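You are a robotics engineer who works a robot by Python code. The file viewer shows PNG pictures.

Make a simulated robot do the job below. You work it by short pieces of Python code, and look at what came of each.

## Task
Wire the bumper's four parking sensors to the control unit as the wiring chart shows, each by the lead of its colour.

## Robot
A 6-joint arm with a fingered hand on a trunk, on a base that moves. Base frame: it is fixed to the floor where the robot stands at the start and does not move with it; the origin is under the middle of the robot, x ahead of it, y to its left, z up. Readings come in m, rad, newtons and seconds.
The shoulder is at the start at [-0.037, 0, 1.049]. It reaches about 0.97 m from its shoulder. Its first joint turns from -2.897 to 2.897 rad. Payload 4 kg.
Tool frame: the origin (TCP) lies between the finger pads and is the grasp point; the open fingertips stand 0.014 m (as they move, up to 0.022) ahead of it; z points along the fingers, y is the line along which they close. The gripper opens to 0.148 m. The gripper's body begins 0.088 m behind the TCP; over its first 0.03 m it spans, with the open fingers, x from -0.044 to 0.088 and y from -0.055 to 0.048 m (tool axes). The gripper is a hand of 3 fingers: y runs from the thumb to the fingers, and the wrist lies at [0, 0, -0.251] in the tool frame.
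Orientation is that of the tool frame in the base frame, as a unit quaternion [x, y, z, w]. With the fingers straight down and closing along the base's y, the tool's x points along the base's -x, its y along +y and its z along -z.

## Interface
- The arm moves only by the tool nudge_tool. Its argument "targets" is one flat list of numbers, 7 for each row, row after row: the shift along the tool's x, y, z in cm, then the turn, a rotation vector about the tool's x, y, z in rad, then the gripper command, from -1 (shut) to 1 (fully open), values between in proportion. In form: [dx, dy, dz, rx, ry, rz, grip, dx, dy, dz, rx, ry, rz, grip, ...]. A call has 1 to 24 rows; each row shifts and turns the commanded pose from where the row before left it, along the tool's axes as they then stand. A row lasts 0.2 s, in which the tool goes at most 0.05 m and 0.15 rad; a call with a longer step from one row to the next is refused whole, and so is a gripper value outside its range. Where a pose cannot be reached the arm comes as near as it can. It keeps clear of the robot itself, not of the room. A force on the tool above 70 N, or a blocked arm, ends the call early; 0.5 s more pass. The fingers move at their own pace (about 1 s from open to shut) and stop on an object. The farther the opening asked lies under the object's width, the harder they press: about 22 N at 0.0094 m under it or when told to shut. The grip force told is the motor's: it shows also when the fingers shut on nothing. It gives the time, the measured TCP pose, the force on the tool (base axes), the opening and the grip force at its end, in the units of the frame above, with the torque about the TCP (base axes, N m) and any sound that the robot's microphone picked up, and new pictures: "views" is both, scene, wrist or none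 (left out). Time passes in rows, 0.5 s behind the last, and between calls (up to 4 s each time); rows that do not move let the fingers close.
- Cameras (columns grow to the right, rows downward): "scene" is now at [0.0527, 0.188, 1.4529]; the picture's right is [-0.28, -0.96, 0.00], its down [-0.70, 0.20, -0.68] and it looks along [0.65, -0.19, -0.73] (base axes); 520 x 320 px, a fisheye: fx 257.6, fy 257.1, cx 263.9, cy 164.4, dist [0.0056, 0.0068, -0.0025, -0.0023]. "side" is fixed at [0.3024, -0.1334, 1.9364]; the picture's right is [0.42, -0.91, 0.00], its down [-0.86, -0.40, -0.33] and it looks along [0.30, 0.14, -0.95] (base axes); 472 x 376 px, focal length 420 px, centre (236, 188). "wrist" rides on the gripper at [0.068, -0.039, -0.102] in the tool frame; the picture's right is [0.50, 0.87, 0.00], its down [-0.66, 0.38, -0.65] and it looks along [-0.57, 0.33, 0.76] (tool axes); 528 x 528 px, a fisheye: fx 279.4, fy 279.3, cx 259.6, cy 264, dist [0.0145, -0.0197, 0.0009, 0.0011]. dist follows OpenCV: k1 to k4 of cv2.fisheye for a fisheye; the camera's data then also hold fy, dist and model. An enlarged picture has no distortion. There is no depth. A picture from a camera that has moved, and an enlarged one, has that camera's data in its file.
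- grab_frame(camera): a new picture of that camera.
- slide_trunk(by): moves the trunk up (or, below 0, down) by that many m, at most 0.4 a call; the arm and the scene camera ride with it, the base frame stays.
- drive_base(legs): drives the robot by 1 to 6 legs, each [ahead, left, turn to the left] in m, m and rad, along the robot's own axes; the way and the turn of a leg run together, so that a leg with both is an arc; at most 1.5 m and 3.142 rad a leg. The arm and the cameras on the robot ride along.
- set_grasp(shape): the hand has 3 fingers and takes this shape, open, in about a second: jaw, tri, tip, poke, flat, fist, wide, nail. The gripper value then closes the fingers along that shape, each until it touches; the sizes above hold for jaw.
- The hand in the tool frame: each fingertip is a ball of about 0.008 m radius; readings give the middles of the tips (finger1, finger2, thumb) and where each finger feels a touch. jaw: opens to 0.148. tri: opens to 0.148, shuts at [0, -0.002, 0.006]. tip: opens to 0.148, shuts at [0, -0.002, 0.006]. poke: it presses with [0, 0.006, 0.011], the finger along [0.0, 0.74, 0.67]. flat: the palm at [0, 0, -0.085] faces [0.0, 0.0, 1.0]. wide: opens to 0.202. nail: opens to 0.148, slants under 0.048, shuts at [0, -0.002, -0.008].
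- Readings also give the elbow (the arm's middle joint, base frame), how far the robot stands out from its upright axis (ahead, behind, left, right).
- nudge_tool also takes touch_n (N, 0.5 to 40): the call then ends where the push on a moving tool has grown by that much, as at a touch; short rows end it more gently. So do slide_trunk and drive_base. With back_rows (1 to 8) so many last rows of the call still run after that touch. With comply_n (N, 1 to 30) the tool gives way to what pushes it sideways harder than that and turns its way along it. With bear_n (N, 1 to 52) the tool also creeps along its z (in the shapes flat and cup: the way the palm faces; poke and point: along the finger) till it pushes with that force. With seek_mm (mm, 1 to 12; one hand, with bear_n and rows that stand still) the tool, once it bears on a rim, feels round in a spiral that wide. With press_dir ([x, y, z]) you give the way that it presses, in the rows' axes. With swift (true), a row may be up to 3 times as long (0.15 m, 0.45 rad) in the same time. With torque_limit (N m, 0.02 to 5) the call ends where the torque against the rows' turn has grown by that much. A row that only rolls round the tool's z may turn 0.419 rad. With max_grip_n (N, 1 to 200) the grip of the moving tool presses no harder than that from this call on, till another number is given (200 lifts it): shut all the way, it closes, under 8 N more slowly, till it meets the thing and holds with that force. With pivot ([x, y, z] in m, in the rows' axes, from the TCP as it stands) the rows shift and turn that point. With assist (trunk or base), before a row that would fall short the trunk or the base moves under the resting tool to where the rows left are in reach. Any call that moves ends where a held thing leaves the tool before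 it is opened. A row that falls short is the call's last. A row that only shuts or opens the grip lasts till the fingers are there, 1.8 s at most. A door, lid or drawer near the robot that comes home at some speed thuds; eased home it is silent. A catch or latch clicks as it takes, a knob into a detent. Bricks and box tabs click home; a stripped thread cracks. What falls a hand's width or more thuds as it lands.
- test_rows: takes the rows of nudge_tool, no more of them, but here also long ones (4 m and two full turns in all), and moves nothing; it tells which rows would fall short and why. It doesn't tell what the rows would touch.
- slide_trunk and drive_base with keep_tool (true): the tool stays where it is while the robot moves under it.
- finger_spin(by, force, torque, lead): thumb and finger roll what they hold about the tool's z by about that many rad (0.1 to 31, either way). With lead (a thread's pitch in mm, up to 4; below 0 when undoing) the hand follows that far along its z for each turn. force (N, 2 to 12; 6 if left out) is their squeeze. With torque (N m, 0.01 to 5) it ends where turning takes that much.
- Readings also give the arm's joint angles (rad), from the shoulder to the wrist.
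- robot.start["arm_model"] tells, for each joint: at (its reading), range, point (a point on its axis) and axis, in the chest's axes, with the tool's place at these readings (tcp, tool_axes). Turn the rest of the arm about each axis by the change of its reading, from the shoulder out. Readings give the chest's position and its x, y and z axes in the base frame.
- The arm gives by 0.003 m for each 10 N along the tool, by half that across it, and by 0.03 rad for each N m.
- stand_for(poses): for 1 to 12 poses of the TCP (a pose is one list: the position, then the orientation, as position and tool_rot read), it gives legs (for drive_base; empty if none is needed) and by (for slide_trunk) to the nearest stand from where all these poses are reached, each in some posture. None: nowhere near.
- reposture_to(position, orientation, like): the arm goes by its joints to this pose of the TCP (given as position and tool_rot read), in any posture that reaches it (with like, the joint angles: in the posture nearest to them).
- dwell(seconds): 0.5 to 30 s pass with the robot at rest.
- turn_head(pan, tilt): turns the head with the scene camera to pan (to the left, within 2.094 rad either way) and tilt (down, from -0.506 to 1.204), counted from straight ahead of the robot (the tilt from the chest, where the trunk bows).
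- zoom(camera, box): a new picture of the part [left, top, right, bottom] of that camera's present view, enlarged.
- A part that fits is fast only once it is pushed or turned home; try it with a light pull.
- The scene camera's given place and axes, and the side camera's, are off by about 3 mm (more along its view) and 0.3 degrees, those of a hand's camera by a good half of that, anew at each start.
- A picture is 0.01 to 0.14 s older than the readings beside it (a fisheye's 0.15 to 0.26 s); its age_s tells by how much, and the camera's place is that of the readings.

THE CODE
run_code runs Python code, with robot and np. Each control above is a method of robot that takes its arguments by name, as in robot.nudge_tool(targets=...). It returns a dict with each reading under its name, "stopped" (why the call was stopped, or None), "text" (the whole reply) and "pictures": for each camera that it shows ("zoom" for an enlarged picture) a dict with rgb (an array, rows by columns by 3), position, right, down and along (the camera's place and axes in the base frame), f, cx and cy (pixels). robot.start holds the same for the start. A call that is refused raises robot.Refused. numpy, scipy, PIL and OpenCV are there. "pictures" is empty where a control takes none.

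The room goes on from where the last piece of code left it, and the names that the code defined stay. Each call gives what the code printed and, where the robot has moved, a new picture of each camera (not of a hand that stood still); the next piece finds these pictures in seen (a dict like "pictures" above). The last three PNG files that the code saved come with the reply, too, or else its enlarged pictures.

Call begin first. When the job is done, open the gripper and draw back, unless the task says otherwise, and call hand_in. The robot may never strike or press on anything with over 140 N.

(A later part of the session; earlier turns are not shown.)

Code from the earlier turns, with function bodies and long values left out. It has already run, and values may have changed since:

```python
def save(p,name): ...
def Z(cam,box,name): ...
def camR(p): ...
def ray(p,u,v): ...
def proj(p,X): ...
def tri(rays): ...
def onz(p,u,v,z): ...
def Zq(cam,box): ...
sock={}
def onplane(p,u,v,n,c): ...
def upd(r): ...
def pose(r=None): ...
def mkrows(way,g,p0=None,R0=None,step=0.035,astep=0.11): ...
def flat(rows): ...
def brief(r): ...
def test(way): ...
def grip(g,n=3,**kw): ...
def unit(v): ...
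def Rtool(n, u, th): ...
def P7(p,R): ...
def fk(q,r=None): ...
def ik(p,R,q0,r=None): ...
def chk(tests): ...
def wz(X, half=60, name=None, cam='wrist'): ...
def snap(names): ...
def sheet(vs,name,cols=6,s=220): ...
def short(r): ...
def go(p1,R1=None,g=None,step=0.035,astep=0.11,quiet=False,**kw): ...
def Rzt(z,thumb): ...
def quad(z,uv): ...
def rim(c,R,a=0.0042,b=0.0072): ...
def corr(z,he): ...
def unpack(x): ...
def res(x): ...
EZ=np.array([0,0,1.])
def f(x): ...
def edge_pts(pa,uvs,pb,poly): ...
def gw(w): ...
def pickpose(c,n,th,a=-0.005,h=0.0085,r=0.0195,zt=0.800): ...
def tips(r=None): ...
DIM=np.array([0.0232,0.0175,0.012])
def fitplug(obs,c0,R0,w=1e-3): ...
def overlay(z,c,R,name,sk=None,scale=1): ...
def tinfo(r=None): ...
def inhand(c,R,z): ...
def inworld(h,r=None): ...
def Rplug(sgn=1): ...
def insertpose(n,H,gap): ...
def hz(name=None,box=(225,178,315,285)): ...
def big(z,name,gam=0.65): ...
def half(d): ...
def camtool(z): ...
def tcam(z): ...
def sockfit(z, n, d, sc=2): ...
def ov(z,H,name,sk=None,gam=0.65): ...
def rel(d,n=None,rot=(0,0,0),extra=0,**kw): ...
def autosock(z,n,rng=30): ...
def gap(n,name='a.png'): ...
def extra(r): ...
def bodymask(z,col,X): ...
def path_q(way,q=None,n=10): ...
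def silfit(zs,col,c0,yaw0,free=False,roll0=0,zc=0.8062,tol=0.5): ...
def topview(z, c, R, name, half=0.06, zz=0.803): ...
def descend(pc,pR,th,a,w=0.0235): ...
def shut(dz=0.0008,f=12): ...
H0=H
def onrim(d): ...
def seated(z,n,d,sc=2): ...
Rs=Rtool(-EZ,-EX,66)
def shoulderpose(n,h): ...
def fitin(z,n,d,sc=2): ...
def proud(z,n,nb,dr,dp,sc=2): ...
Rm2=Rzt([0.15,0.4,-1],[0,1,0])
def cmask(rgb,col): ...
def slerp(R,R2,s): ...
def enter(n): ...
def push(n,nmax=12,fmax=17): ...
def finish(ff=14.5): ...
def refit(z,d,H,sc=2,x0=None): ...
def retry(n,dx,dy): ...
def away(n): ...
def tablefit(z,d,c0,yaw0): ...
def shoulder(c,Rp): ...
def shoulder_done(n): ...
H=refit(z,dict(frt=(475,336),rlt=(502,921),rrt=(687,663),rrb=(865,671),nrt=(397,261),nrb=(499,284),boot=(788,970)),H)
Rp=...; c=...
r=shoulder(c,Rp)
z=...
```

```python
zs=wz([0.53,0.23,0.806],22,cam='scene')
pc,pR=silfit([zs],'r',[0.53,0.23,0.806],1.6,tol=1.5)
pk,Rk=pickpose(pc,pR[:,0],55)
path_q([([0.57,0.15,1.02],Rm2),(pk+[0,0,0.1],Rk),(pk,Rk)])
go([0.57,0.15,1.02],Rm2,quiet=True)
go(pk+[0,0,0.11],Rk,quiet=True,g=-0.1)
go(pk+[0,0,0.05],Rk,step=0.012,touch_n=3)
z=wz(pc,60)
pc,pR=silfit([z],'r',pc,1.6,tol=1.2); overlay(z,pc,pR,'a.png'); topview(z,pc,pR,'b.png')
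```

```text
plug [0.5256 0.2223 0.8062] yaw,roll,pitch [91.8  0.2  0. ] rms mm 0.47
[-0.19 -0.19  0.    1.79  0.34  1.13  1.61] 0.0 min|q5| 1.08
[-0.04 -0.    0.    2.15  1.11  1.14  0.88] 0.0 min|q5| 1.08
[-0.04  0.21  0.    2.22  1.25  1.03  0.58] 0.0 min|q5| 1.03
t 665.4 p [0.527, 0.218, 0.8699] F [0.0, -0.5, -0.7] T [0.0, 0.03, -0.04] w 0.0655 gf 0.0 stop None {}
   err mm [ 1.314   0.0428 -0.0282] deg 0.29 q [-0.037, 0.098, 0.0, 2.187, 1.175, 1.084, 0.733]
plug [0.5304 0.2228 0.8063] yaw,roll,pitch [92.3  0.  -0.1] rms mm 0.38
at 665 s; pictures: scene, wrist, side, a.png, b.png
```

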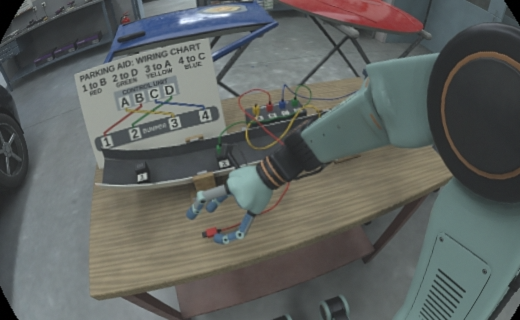

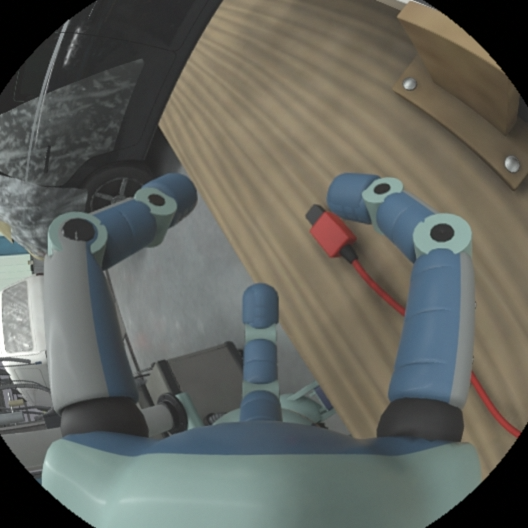

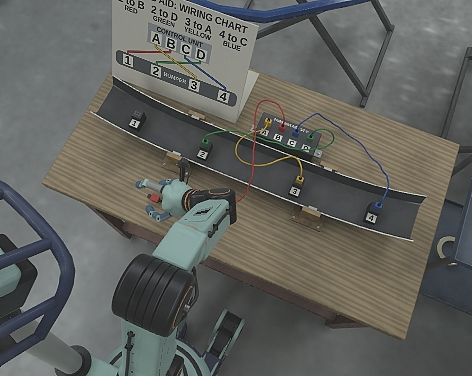

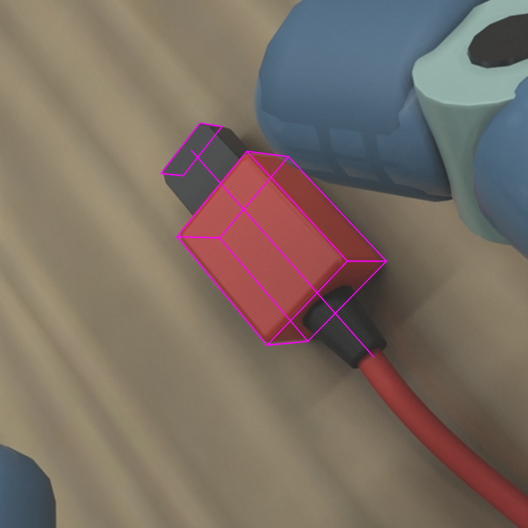

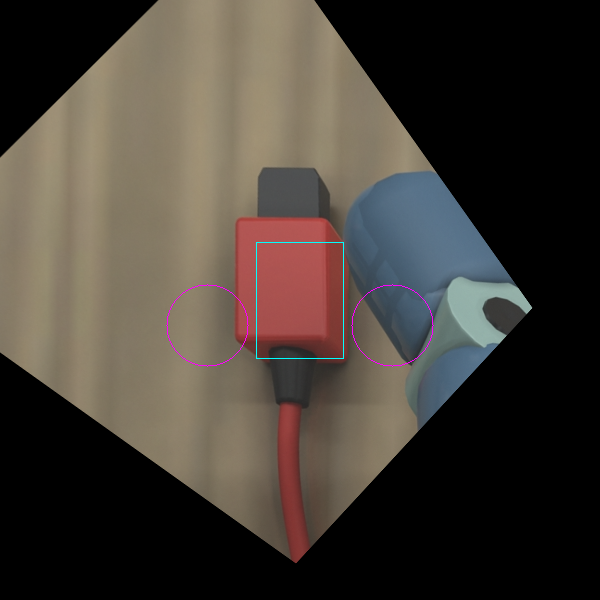

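```python
pk,Rk=descend(pc,pR,55,-0.0052,w=0.0225)
r=rel([0,0,-0.0008],n=1,extra=2); brief(r); t=(tips()-pc)@pR*1000; print(t.round(1))
assert t[:2,2].max()<4.6
shut(f=16)
r=rel([0,0,0.02],n=6,extra=1); brief(r); tinfo()
z=hz(); ov(z,H0,'a.png')
```

```text
t 671.9 p [0.5301, 0.2171, 0.8203] F [0.4, -0.3, 3.3] T [0.0, -0.04, 0.01] w 0.0218 gf 0.0 stop stopped in row 9: the force on the tool changed by as much as was asked; the commanded pose now lies on the row's line, as far along as the tool got {'touch': [[0.0189, 0.0152, 0.0101], [-0.0181, 0.0142, 0.0099], None]}
   err mm [-0.5294 -0.8844  5.7814] deg 0.5 q [-0.035, 0.218, 0.0, 2.194, 1.227, 1.038, 0.592]
[[ -5.4 -16.9   3.8]
 [ -6.2  16.9   3.3]
 [ 10.4   0.4  26.6]]
t 672.9 p [0.53, 0.2168, 0.82] F [0.2, 0.5, 5.9] T [0.01, 0.0, 0.01] w 0.0223 gf 0.1 stop None {'touch': [[0.0196, 0.0156, 0.0101], [-0.0177, 0.0152, 0.0111], None]}
[[ -5.7 -16.8   3.5]
 [ -6.5  17.1   3. ]
 [ 10.1   0.5  26.3]]
t 675.0 p [0.5294, 0.2164, 0.8158] F [1.0, 0.4, 3.0] T [0.05, -0.02, 0.0] w 0.0102 gf 15.7 stop None {'touch': [[0.009, 0.0049, 0.0046], [-0.0091, 0.0053, 0.0047], [0.0009, 0.0006, 0.0064]]}
[[ -5.  -12.1   3. ]
 [ -5.2  16.    2.6]
 [ -1.1   0.4  11.2]]
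t 676.7 p [0.5297, 0.2183, 0.8348] F [-0.3, 0.9, 0.4] T [0.01, 0.04, 0.0] w 0.0101 gf 16.3 stop None {'touch': [[0.0091, 0.0056, 0.0054], [-0.0091, 0.0061, 0.0059], [0.0003, 0.0007, 0.0058]]}
w 0.0101 gf 16.3 tips [[0.0137, 0.0056, 0.0048], [-0.0133, 0.0062, 0.0047], [0.0009, -0.0044, 0.0033]] touch [[0.0091, 0.0056, 0.0054], [-0.0091, 0.0061, 0.0059], [0.0003, 0.0007, 0.0058]]
at 677 s; pictures: scene, wrist, side, a.png
```

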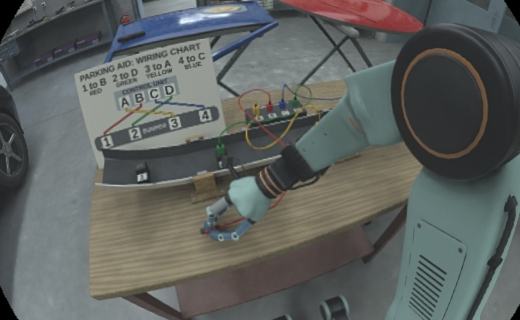

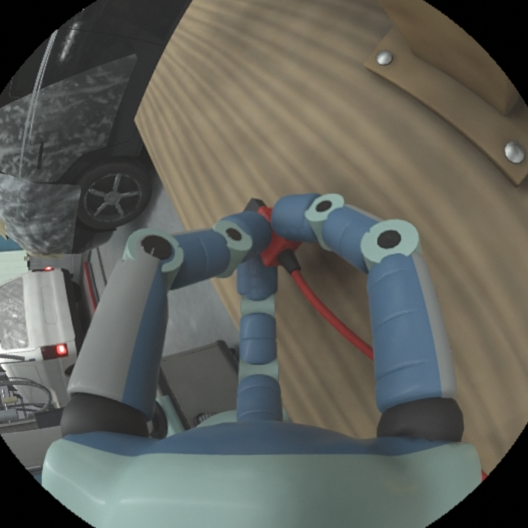

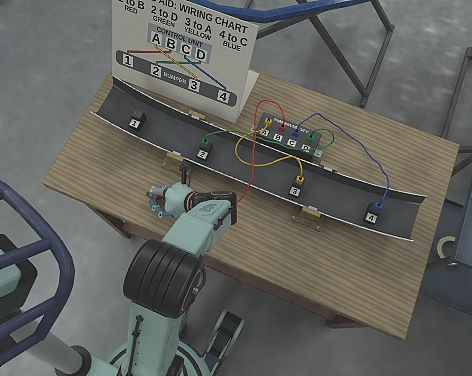

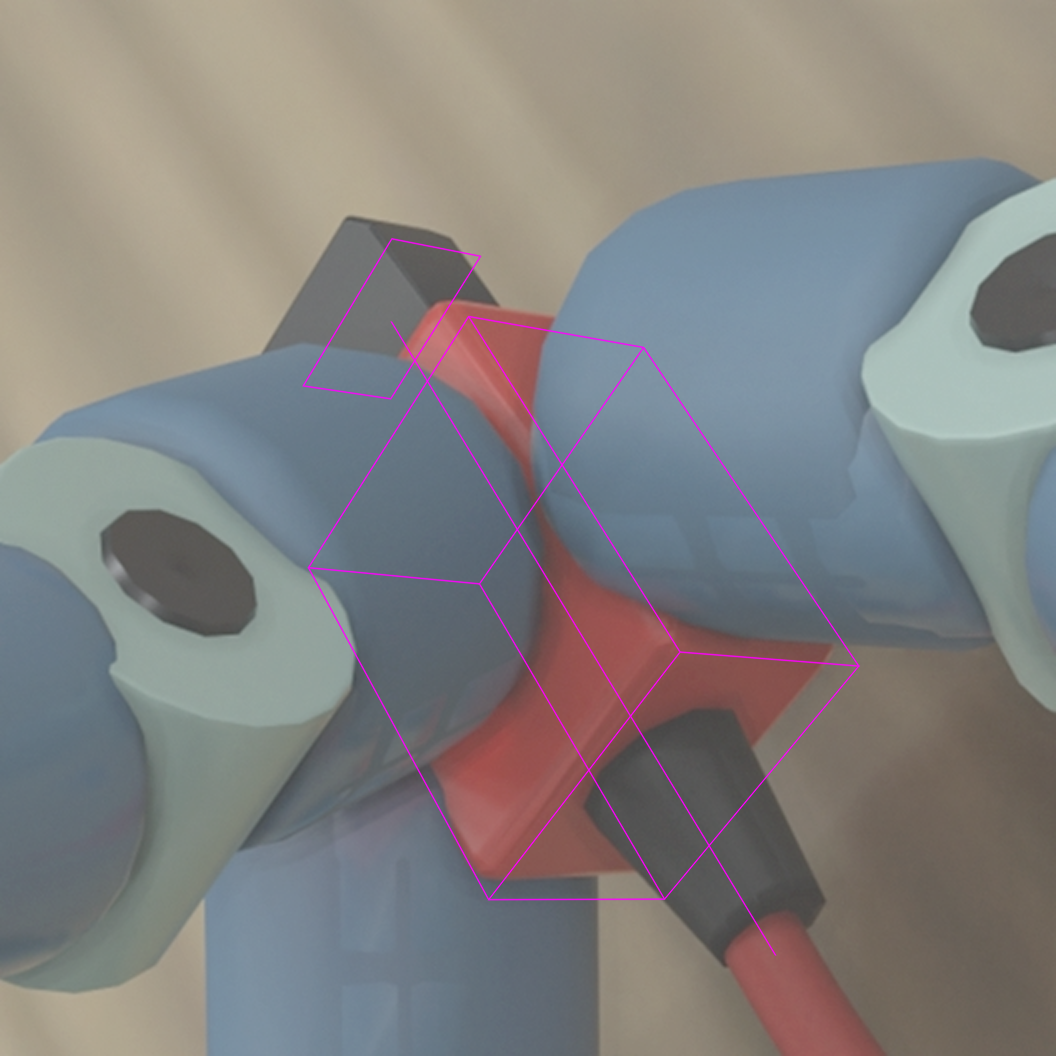

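```python
H=refit(z,dict(frt=(441,298),rlt=(478,882),rrt=(668,630),nrt=(347,216),nrb=(450,236),boot=(774,933)),H0)
pi,Ri=insertpose('1',H,0.045)
p,R=pose()
way=[([0.54,0.19,0.94],R),([0.56,0.17,1.07],slerp(R,Ri,0.15)),([0.60,0.19,1.20],slerp(R,Ri,0.7)),([0.66,0.33,1.14],Ri),([0.70,0.364,1.02],Ri),(pi,Ri)]
path_q(way+[(insertpose('1',H,-0.011)[0],Ri)])
for w in way: r=go(*w,step=0.025,astep=0.1,quiet=True)
brief(r)
z=hz(); ov(z,H,'c.png','1')
z2=wz([0.76,0.17,0.9],85,'a.png',cam='scene'); z3=wz([0.76,0.17,0.9],90,'b.png',cam='side')
```

```text
res [-0.7 -0.5  0.6  0.8  0.5  0.5  4.   1.6 -3.4 -1.  -1.3 -1.   0.6 -0.5  0.1] 
H [0.0002 0.0061 0.0111] tip [ 0.     -0.0055  0.0306] drot [ 0.0147 -2.5962  0.5265] theta 59.23297373861289
touch in plug [array([-4.7, -9. ,  3.2]), array([-4.4,  9.2,  3. ]), array([-1.8, -0.3,  7.4])]
[ 0.03 -0.    0.    2.07  1.05  1.24  0.92] 0.0 min|q5| 1.06
[ 0.01 -0.1   0.    1.68  0.78  1.47  1.12] 0.0 min|q5| 1.25
[-0.49  0.    0.    1.01 -0.04  1.65  0.89] 0.0 min|q5| 1.48
[-0.87  0.22  0.    1.03 -0.56  1.37  0.82] 0.0 min|q5| 1.37
[-0.81  0.34  0.    1.18 -0.59  1.11  0.93] 0.0 min|q5| 1.11
[-0.79  0.36  0.    1.32 -0.63  0.96  1.02] 0.0 min|q5| 0.96
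[-0.77  0.4   0.    1.42 -0.69  0.84  1.11] 0.0 min|q5| 0.84
t 688.0 p [0.7046, 0.3619, 0.9603] F [-1.0, 0.0, -0.2] T [0.0, 0.01, 0.02] w 0.0102 gf 16.1 stop None {'touch': [[0.0094, 0.0064, 0.0036], [-0.0088, 0.0062, 0.0043], [0.0002, 0.0022, 0.0068]]}
at 688 s; pictures: scene, wrist, side, c.png, a.png, b.png
```

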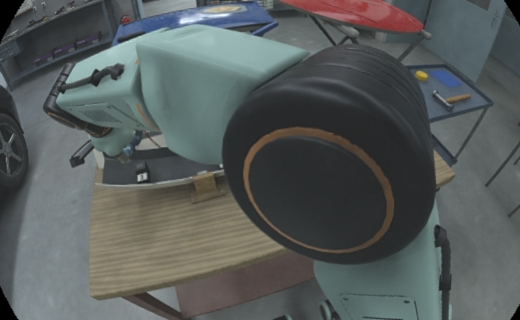

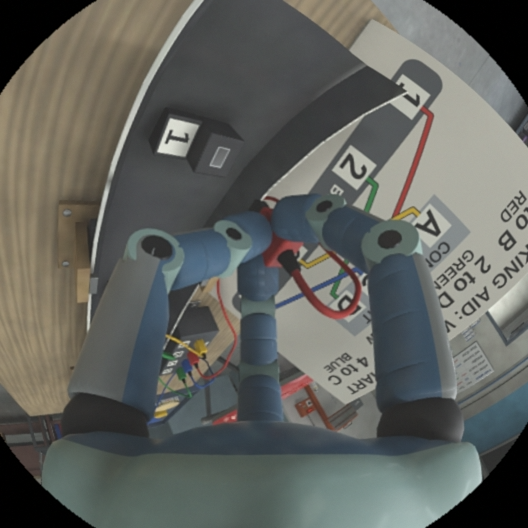

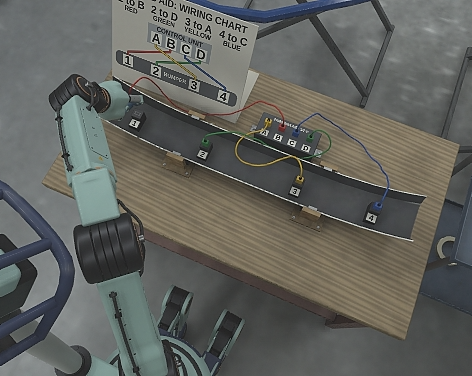

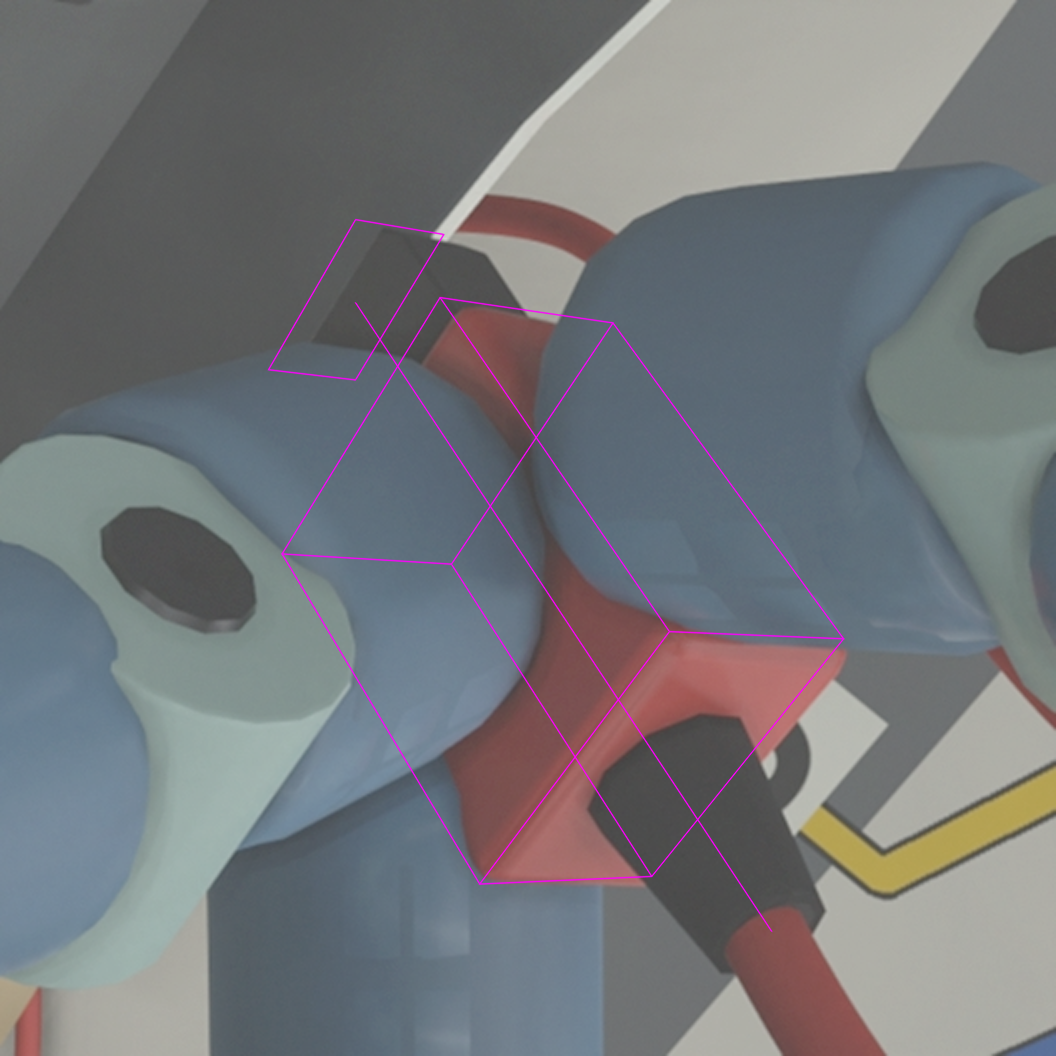

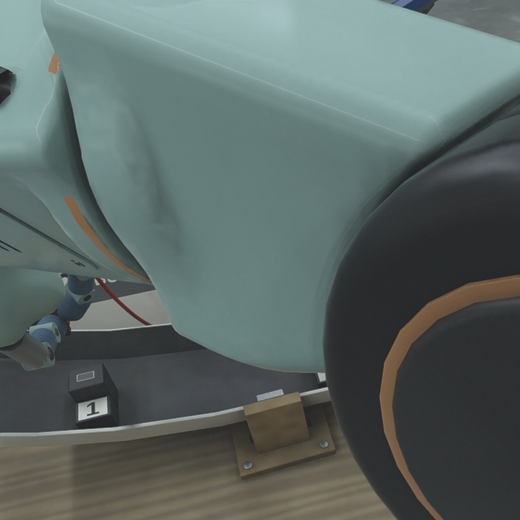

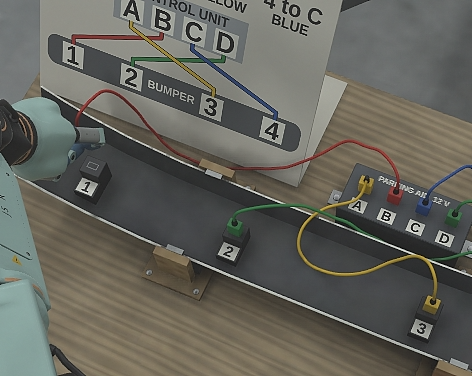

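```python
import inspect
H0=H
H=refit(z,dict(frt=(461,306),rlt=(482,885),rrt=(673,636),rrb=(850,648),nrt=(383,227),nrb=(486,253),boot=(768,938)),H)
print(H0,H)
print(insertpose('1',H,0.015), pose())
```

```text
res [ 0.6 -0.9  0.3  0.7 -1.7 -1.4  1.4  1.   3.   1.9 -3.5 -2.1  0.1  0.5 -0.5  0.3  0. ] 
H [0.0001 0.0071 0.0111] tip [-0.     -0.0032  0.0313] drot [-0.4812  3.6226  0.1917] theta 62.85853138340143
touch in plug [array([-6.4, -9.4,  3.8]), array([-5.6,  8.8,  4.3]), array([-1.6, -0.3,  6.4])]
(array([0.0002, 0.0061, 0.0111]), array([[-0.0055, -0.9997, -0.0254],
       [-0.5115,  0.0246, -0.8589],
       [ 0.8593,  0.0083, -0.5115]])) (array([0.0001, 0.0071, 0.0111]), array([[-0.0069, -0.9994, -0.0342],
       [-0.4561,  0.0336, -0.8893],
       [ 0.8899,  0.0094, -0.4561]]))
(array([0.7027, 0.364 , 0.9293]), array([[ 0.0054,  0.8899,  0.4562],
       [ 1.    , -0.008 ,  0.0037],
       [ 0.0069,  0.4561, -0.8899]])) (array([0.7046, 0.3619, 0.9603]), array([[-0.0035,  0.8588,  0.5124],
       [ 1.    ,  0.002 ,  0.0035],
       [ 0.002 ,  0.5124, -0.8588]]))
at 688 s; pictures: none, as the robot has not moved
```

```python
pi,Ri=insertpose('1',H,0.015); go(pi,Ri,step=0.01,quiet=True); d,z=enter('1')
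```

```text
sock shift [-0.21  0.05 -0.21] [-0.  -0.   0.1  0.1 -0.3  0.1 -0.3]
tip-sock [ 0.52 -1.3   7.7 ] [-0.   0.5  0.1]
sock shift [-0.53  1.81 -1.48] [-0.1 -0.2  0.2  0.7 -0.8  2.6 -2.1]
tip-sock [ 1.53 -0.46  4.9 ] [ 0.   0.3 -0. ]
sock shift [-0.86  0.07 -0.86] [-0.1 -0.   0.3  0.2 -1.2  0.1 -1.2]
tip-sock [-0.54  2.27  1.38] [ 0.   0.3 -0. ]
t 693.7 p [0.7007, 0.3648, 0.9133] F [0.4, -0.3, 1.7] T [-0.01, -0.02, 0.01] w 0.0104 gf 16.3 stop stopped in row 6: the force on the tool changed by as much as was asked; the commanded pose now lies on the row's line, as far along as the tool got {'touch': [[0.0092, 0.0059, 0.0045], [-0.0094, 0.0059, 0.0035], [-0.0011, 0.0021, 0.0064]]}
sock shift [-0.04  0.16 -0.13] [-0.  -0.   0.   0.1 -0.1  0.2 -0.2]
tip-sock [-2.16  0.68 -0.95] [ 0.   0.3 -0. ]
if at the rim plane: [-3.    1.29  0.  ]
at 694 s; pictures: scene, wrist, side, a.png
```

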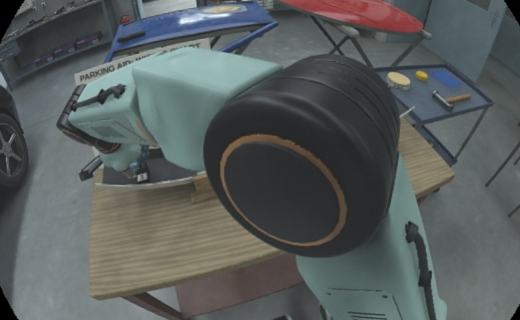

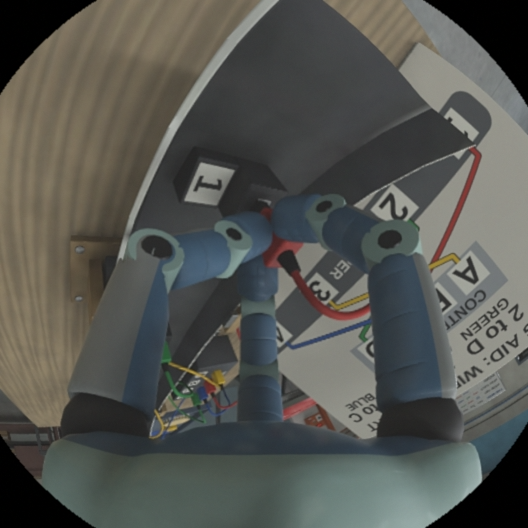

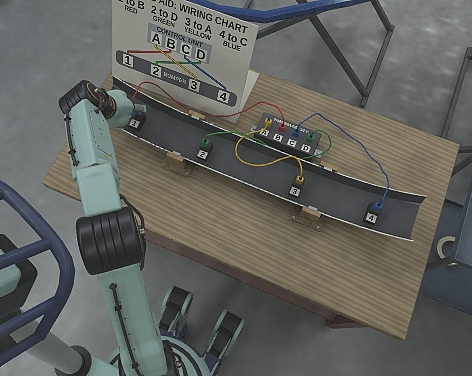

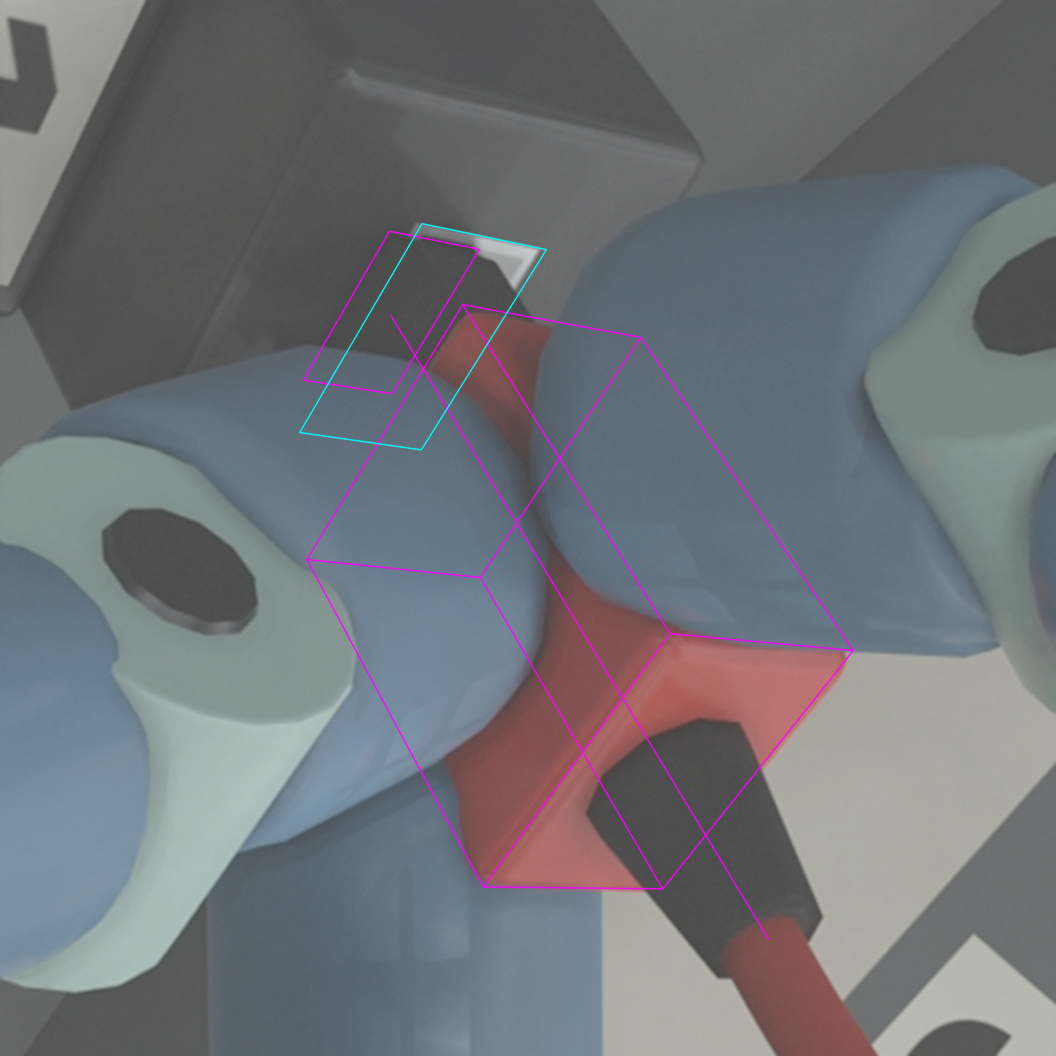

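```python
z2=hz(box=(245,185,305,245)); big(z2,'a.png')
```

```text
at 694 s; pictures: a.png
```

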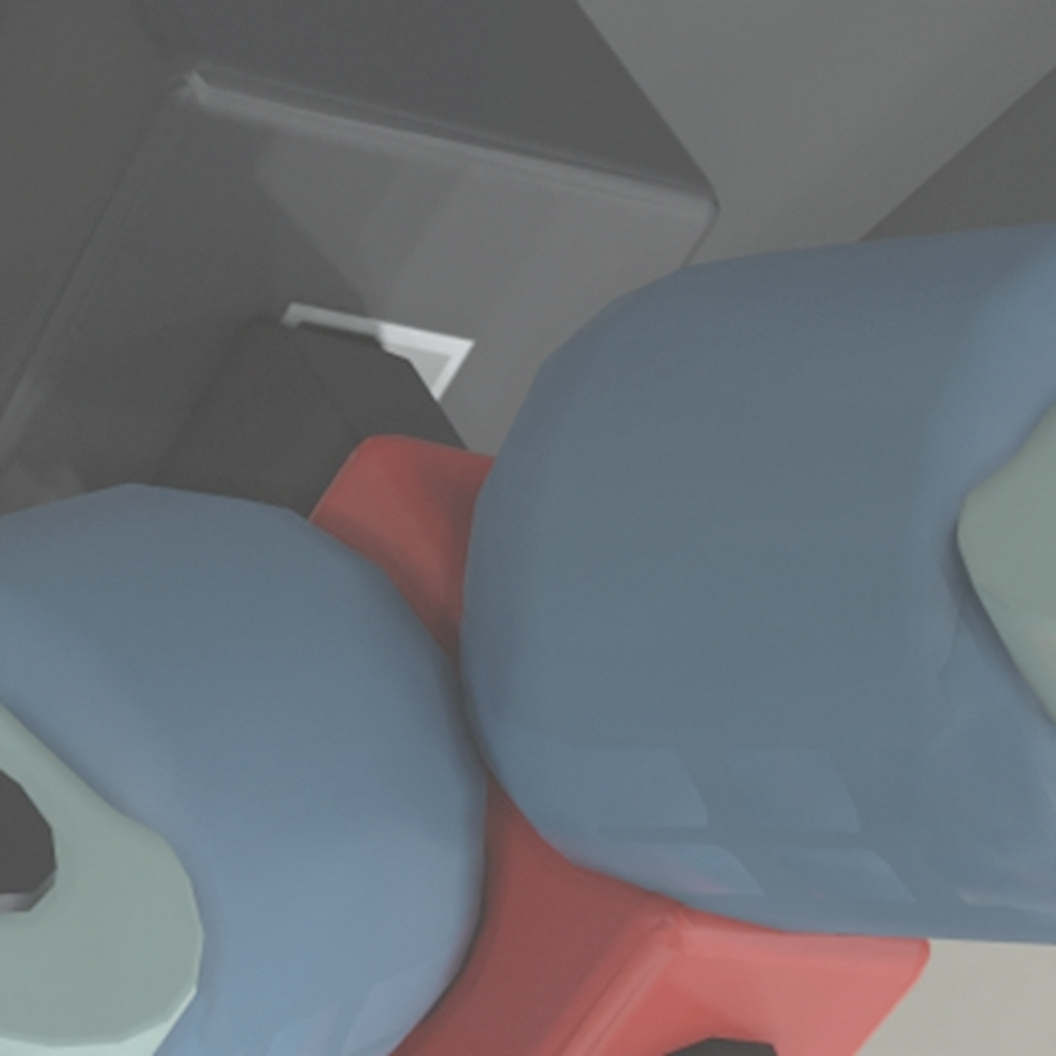

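```python
d,z=retry('1',0.0022,-0.0006)
z2=hz(box=(245,185,305,245)); big(z2,'b.png')
```

```text
t 696.2 p [0.703, 0.3639, 0.9124] F [0.3, 0.7, -0.4] T [-0.04, -0.03, 0.02] w 0.0105 gf 15.8 stop stopped in row 5: the force on the tool changed by as much as was asked; the commanded pose now lies on the row's line, as far along as the tool got {'touch': [[0.0095, 0.0063, 0.0044], [-0.0088, 0.0061, 0.0038], [0.0001, 0.0019, 0.0066]]}
sock shift [-0.85  0.14 -0.91] [-0.1 -0.1  0.3  0.2 -1.2  0.2 -1.3]
tip-sock [ 0.95 -0.19 -1.07] [-0.   0.3  0.1]
if at the rim plane: [-0.    0.49  0.  ]
at 696 s; pictures: scene, wrist, side, a.png, b.png
```

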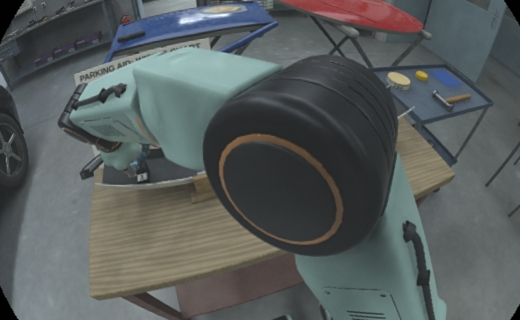

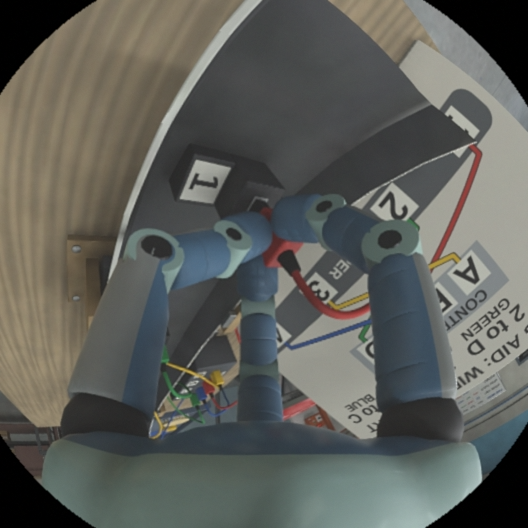

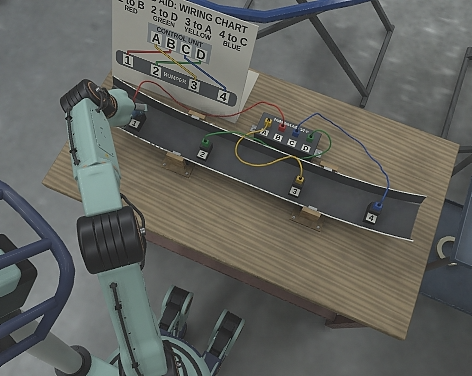

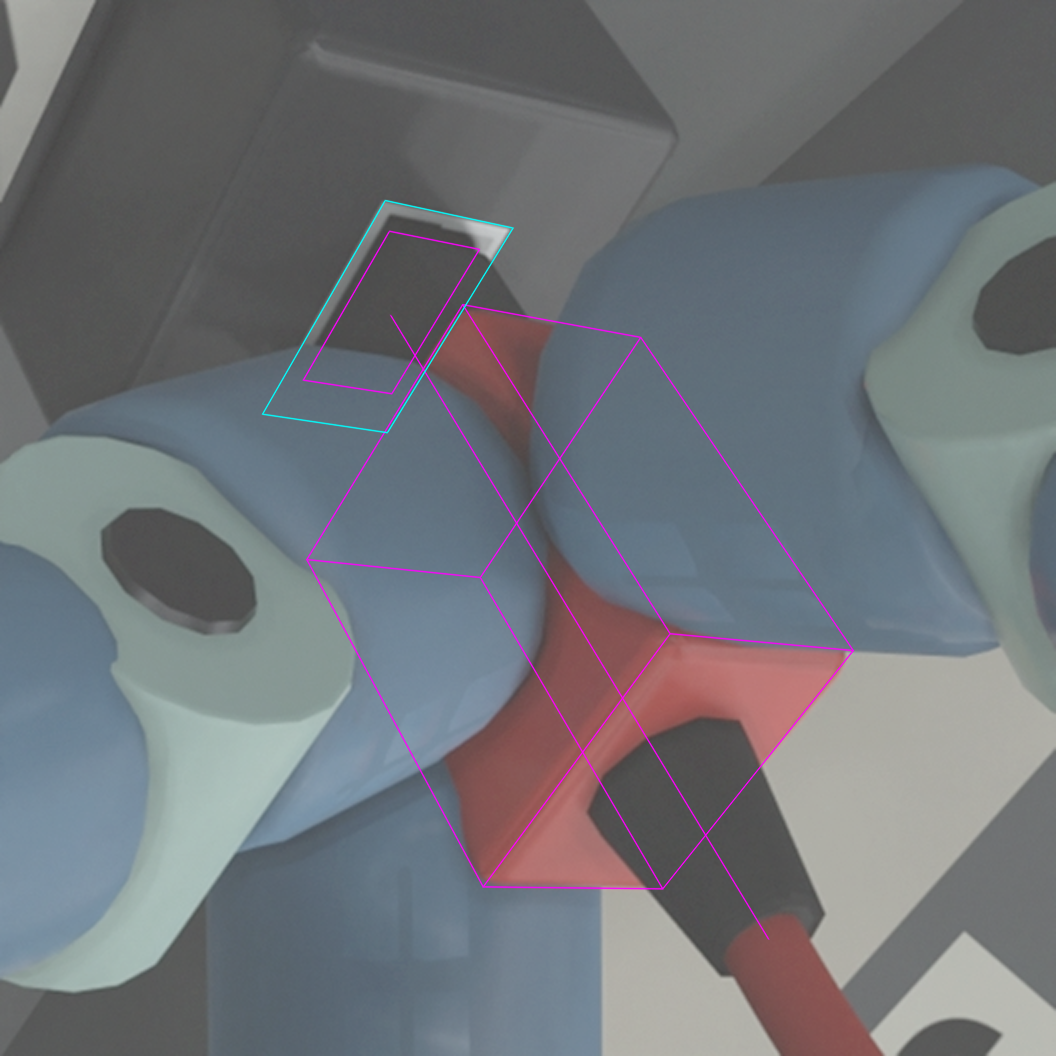

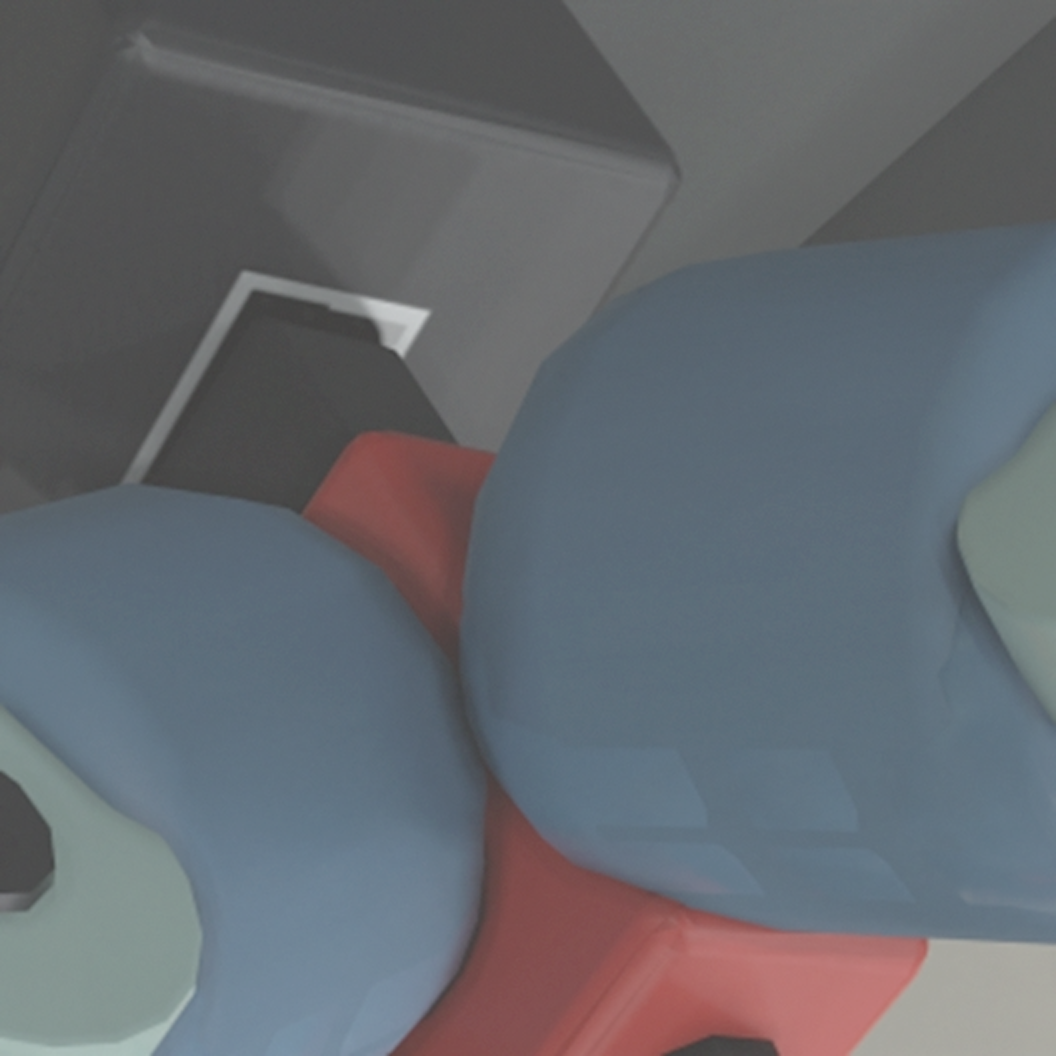

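```python
r=push('1',nmax=2,fmax=7); d,z=gap('1')
```

```text
seat z 0.9032
[0.7045, 0.3643, 0.9118] [-0.2  -0.21  2.46] 0.0105 None {}
[0.7029, 0.3639, 0.9084] [-0.61  0.54  4.13] 0.0105 None {}
sock shift [-1.22  0.67 -1.61] [-0.2 -0.1  0.4  0.5 -1.7  1.  -2.3]
tip-sock [ 1.22 -0.64 -4.36] [0.2 0.3 0. ]
at 698 s; pictures: scene, wrist, side, a.png
```

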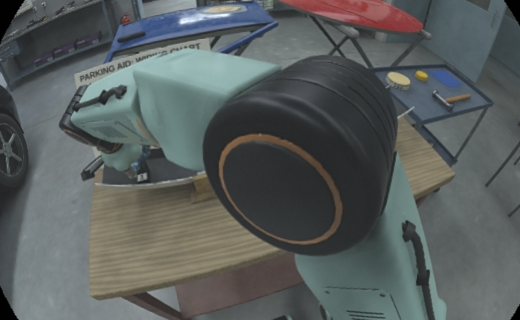

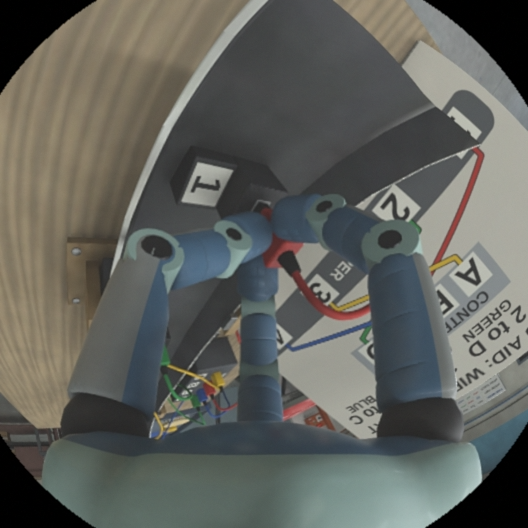

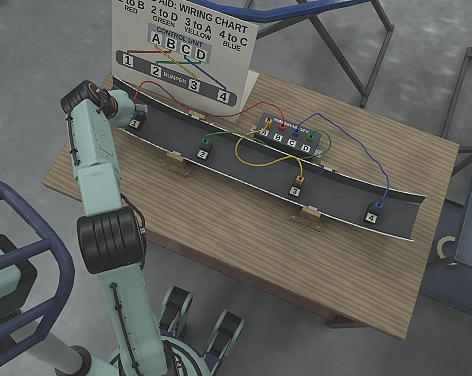

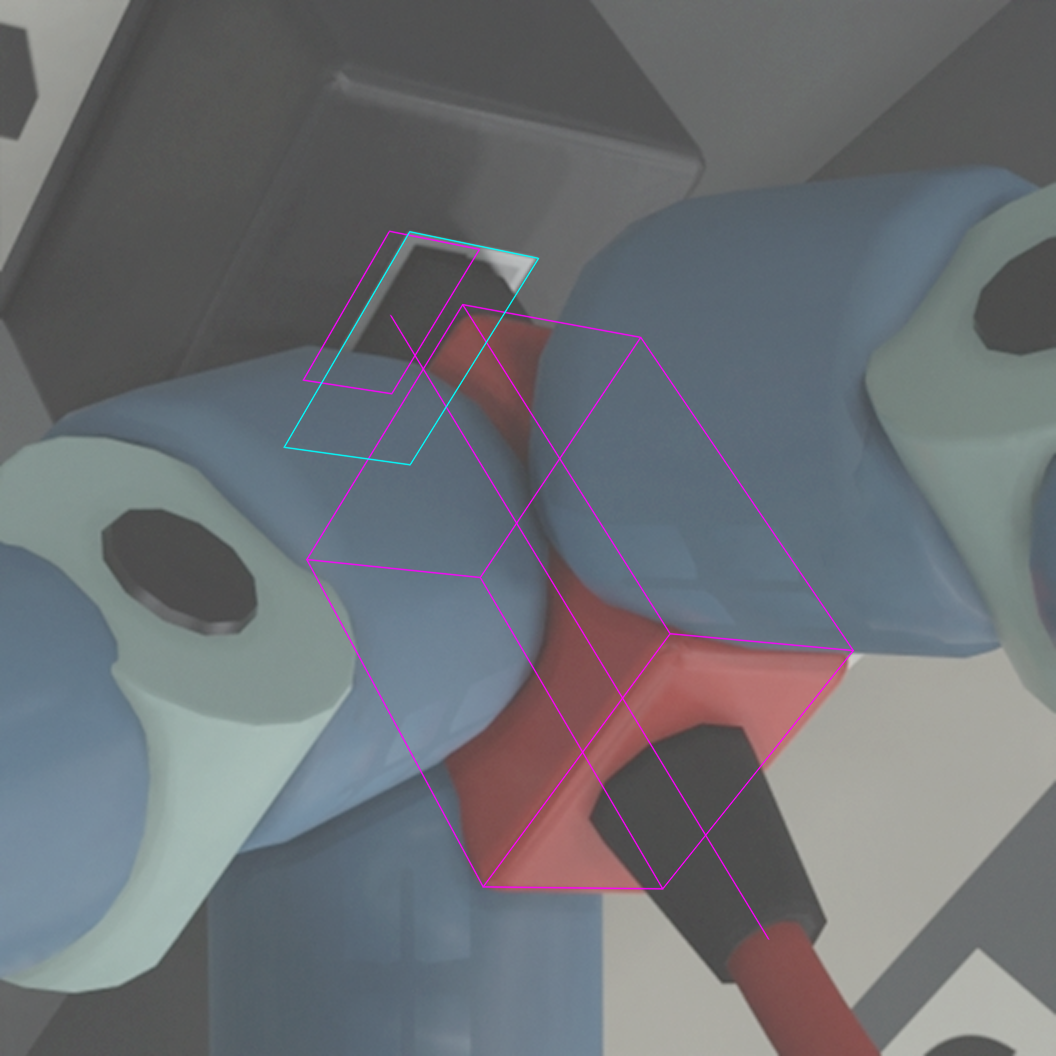

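```python
r=push('1'); print(r.get('heard')); d,z=gap('1')
```

```text
seat z 0.9032
[0.704, 0.3643, 0.9077] [-0.77 -1.33  4.34] 0.0111 None {}
[0.7017, 0.3653, 0.9068] [-0.06 -0.61  6.8 ] 0.0111 None {}
[0.7022, 0.3657, 0.9066] [-1.19 -1.19  7.36] 0.0101 None {}
[0.7016, 0.3658, 0.9059] [-1.44 -0.97  9.15] 0.0105 None {}
[0.7017, 0.3648, 0.9038] [-1.04 -0.78 11.7 ] 0.0106 None {}
[0.7022, 0.3639, 0.9005] [-1.09  0.07  9.21] 0.0107 None {'heard': 'snap'}
snap
sock shift [-0.69  0.94 -1.37] [-0.1 -0.2  0.2  0.5 -1.   1.3 -2. ]
tip-sock [  0.19  -0.85 -12.42] [ 0.2 -0.1  0.2]
at 703 s; pictures: scene, wrist, side, a.png
```

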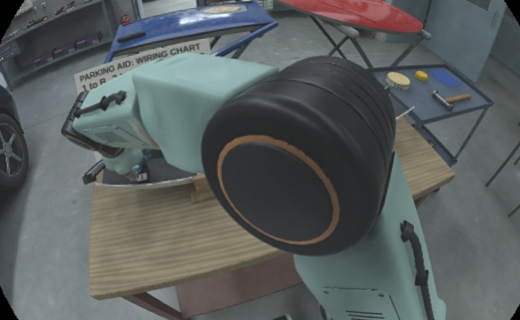

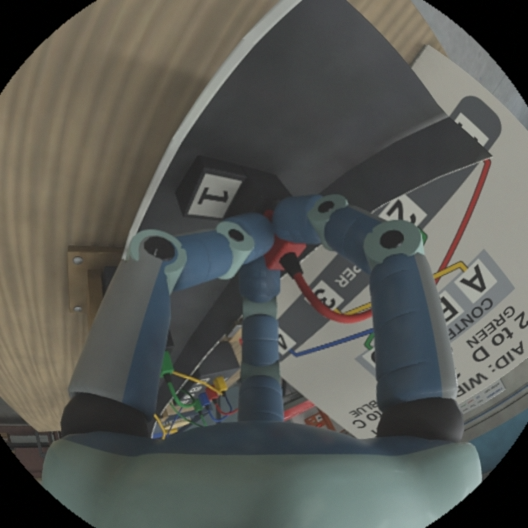

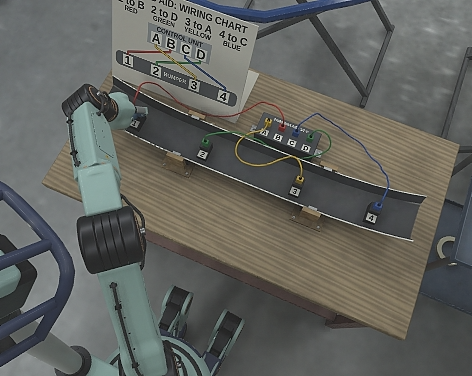

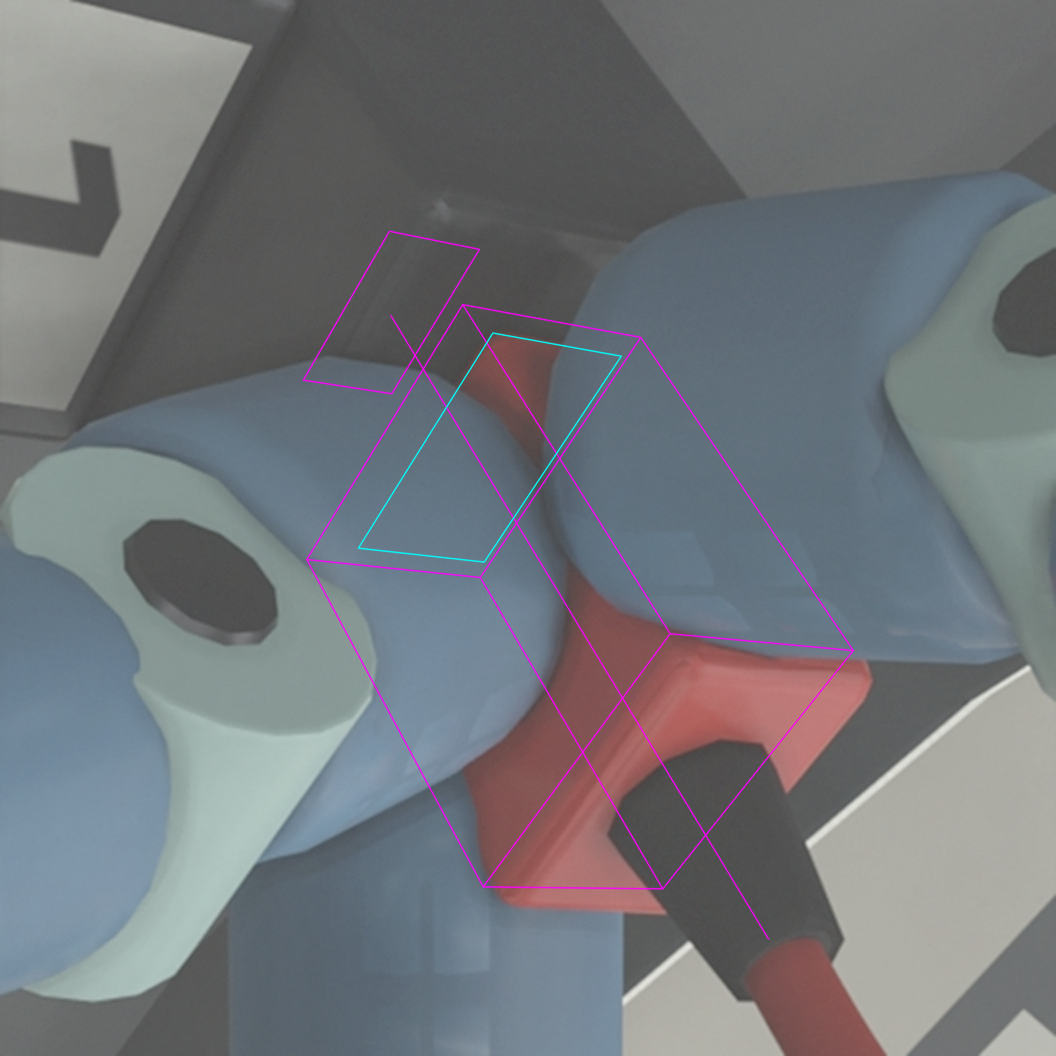

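```python
finish(13.0); z=away('1')
```

```text
[0.7027, 0.3641, 0.9003] [-1.97, -1.61, 11.35] None {}
[0.7027, 0.3642, 0.9] [-2.17, -1.24, 13.37] None {}
up [0.7023, 0.3644, 0.8997] [-1.96, -1.27, 11.29] None {}
up [0.702, 0.3642, 0.8997] [0.42, -0.15, 9.89] None {}
up [0.702, 0.3642, 0.8999] [0.58, 0.47, 6.47] None {}
up [0.702, 0.3642, 0.9001] [1.15, 0.12, 4.04] None {}
up [0.7028, 0.3642, 0.9021] [0.33, -1.31, 2.27] None {}
up [0.7031, 0.3641, 0.9026] [0.21, -0.38, -2.2] None {}
t 713.4 p [0.7027, 0.3642, 0.9004] F [0.1, 0.0, 0.2] T [0.0, 0.04, 0.0] w 0.0221 gf 0.1 stop None {}
{}
at 719 s; pictures: scene, wrist, side, a.png
```

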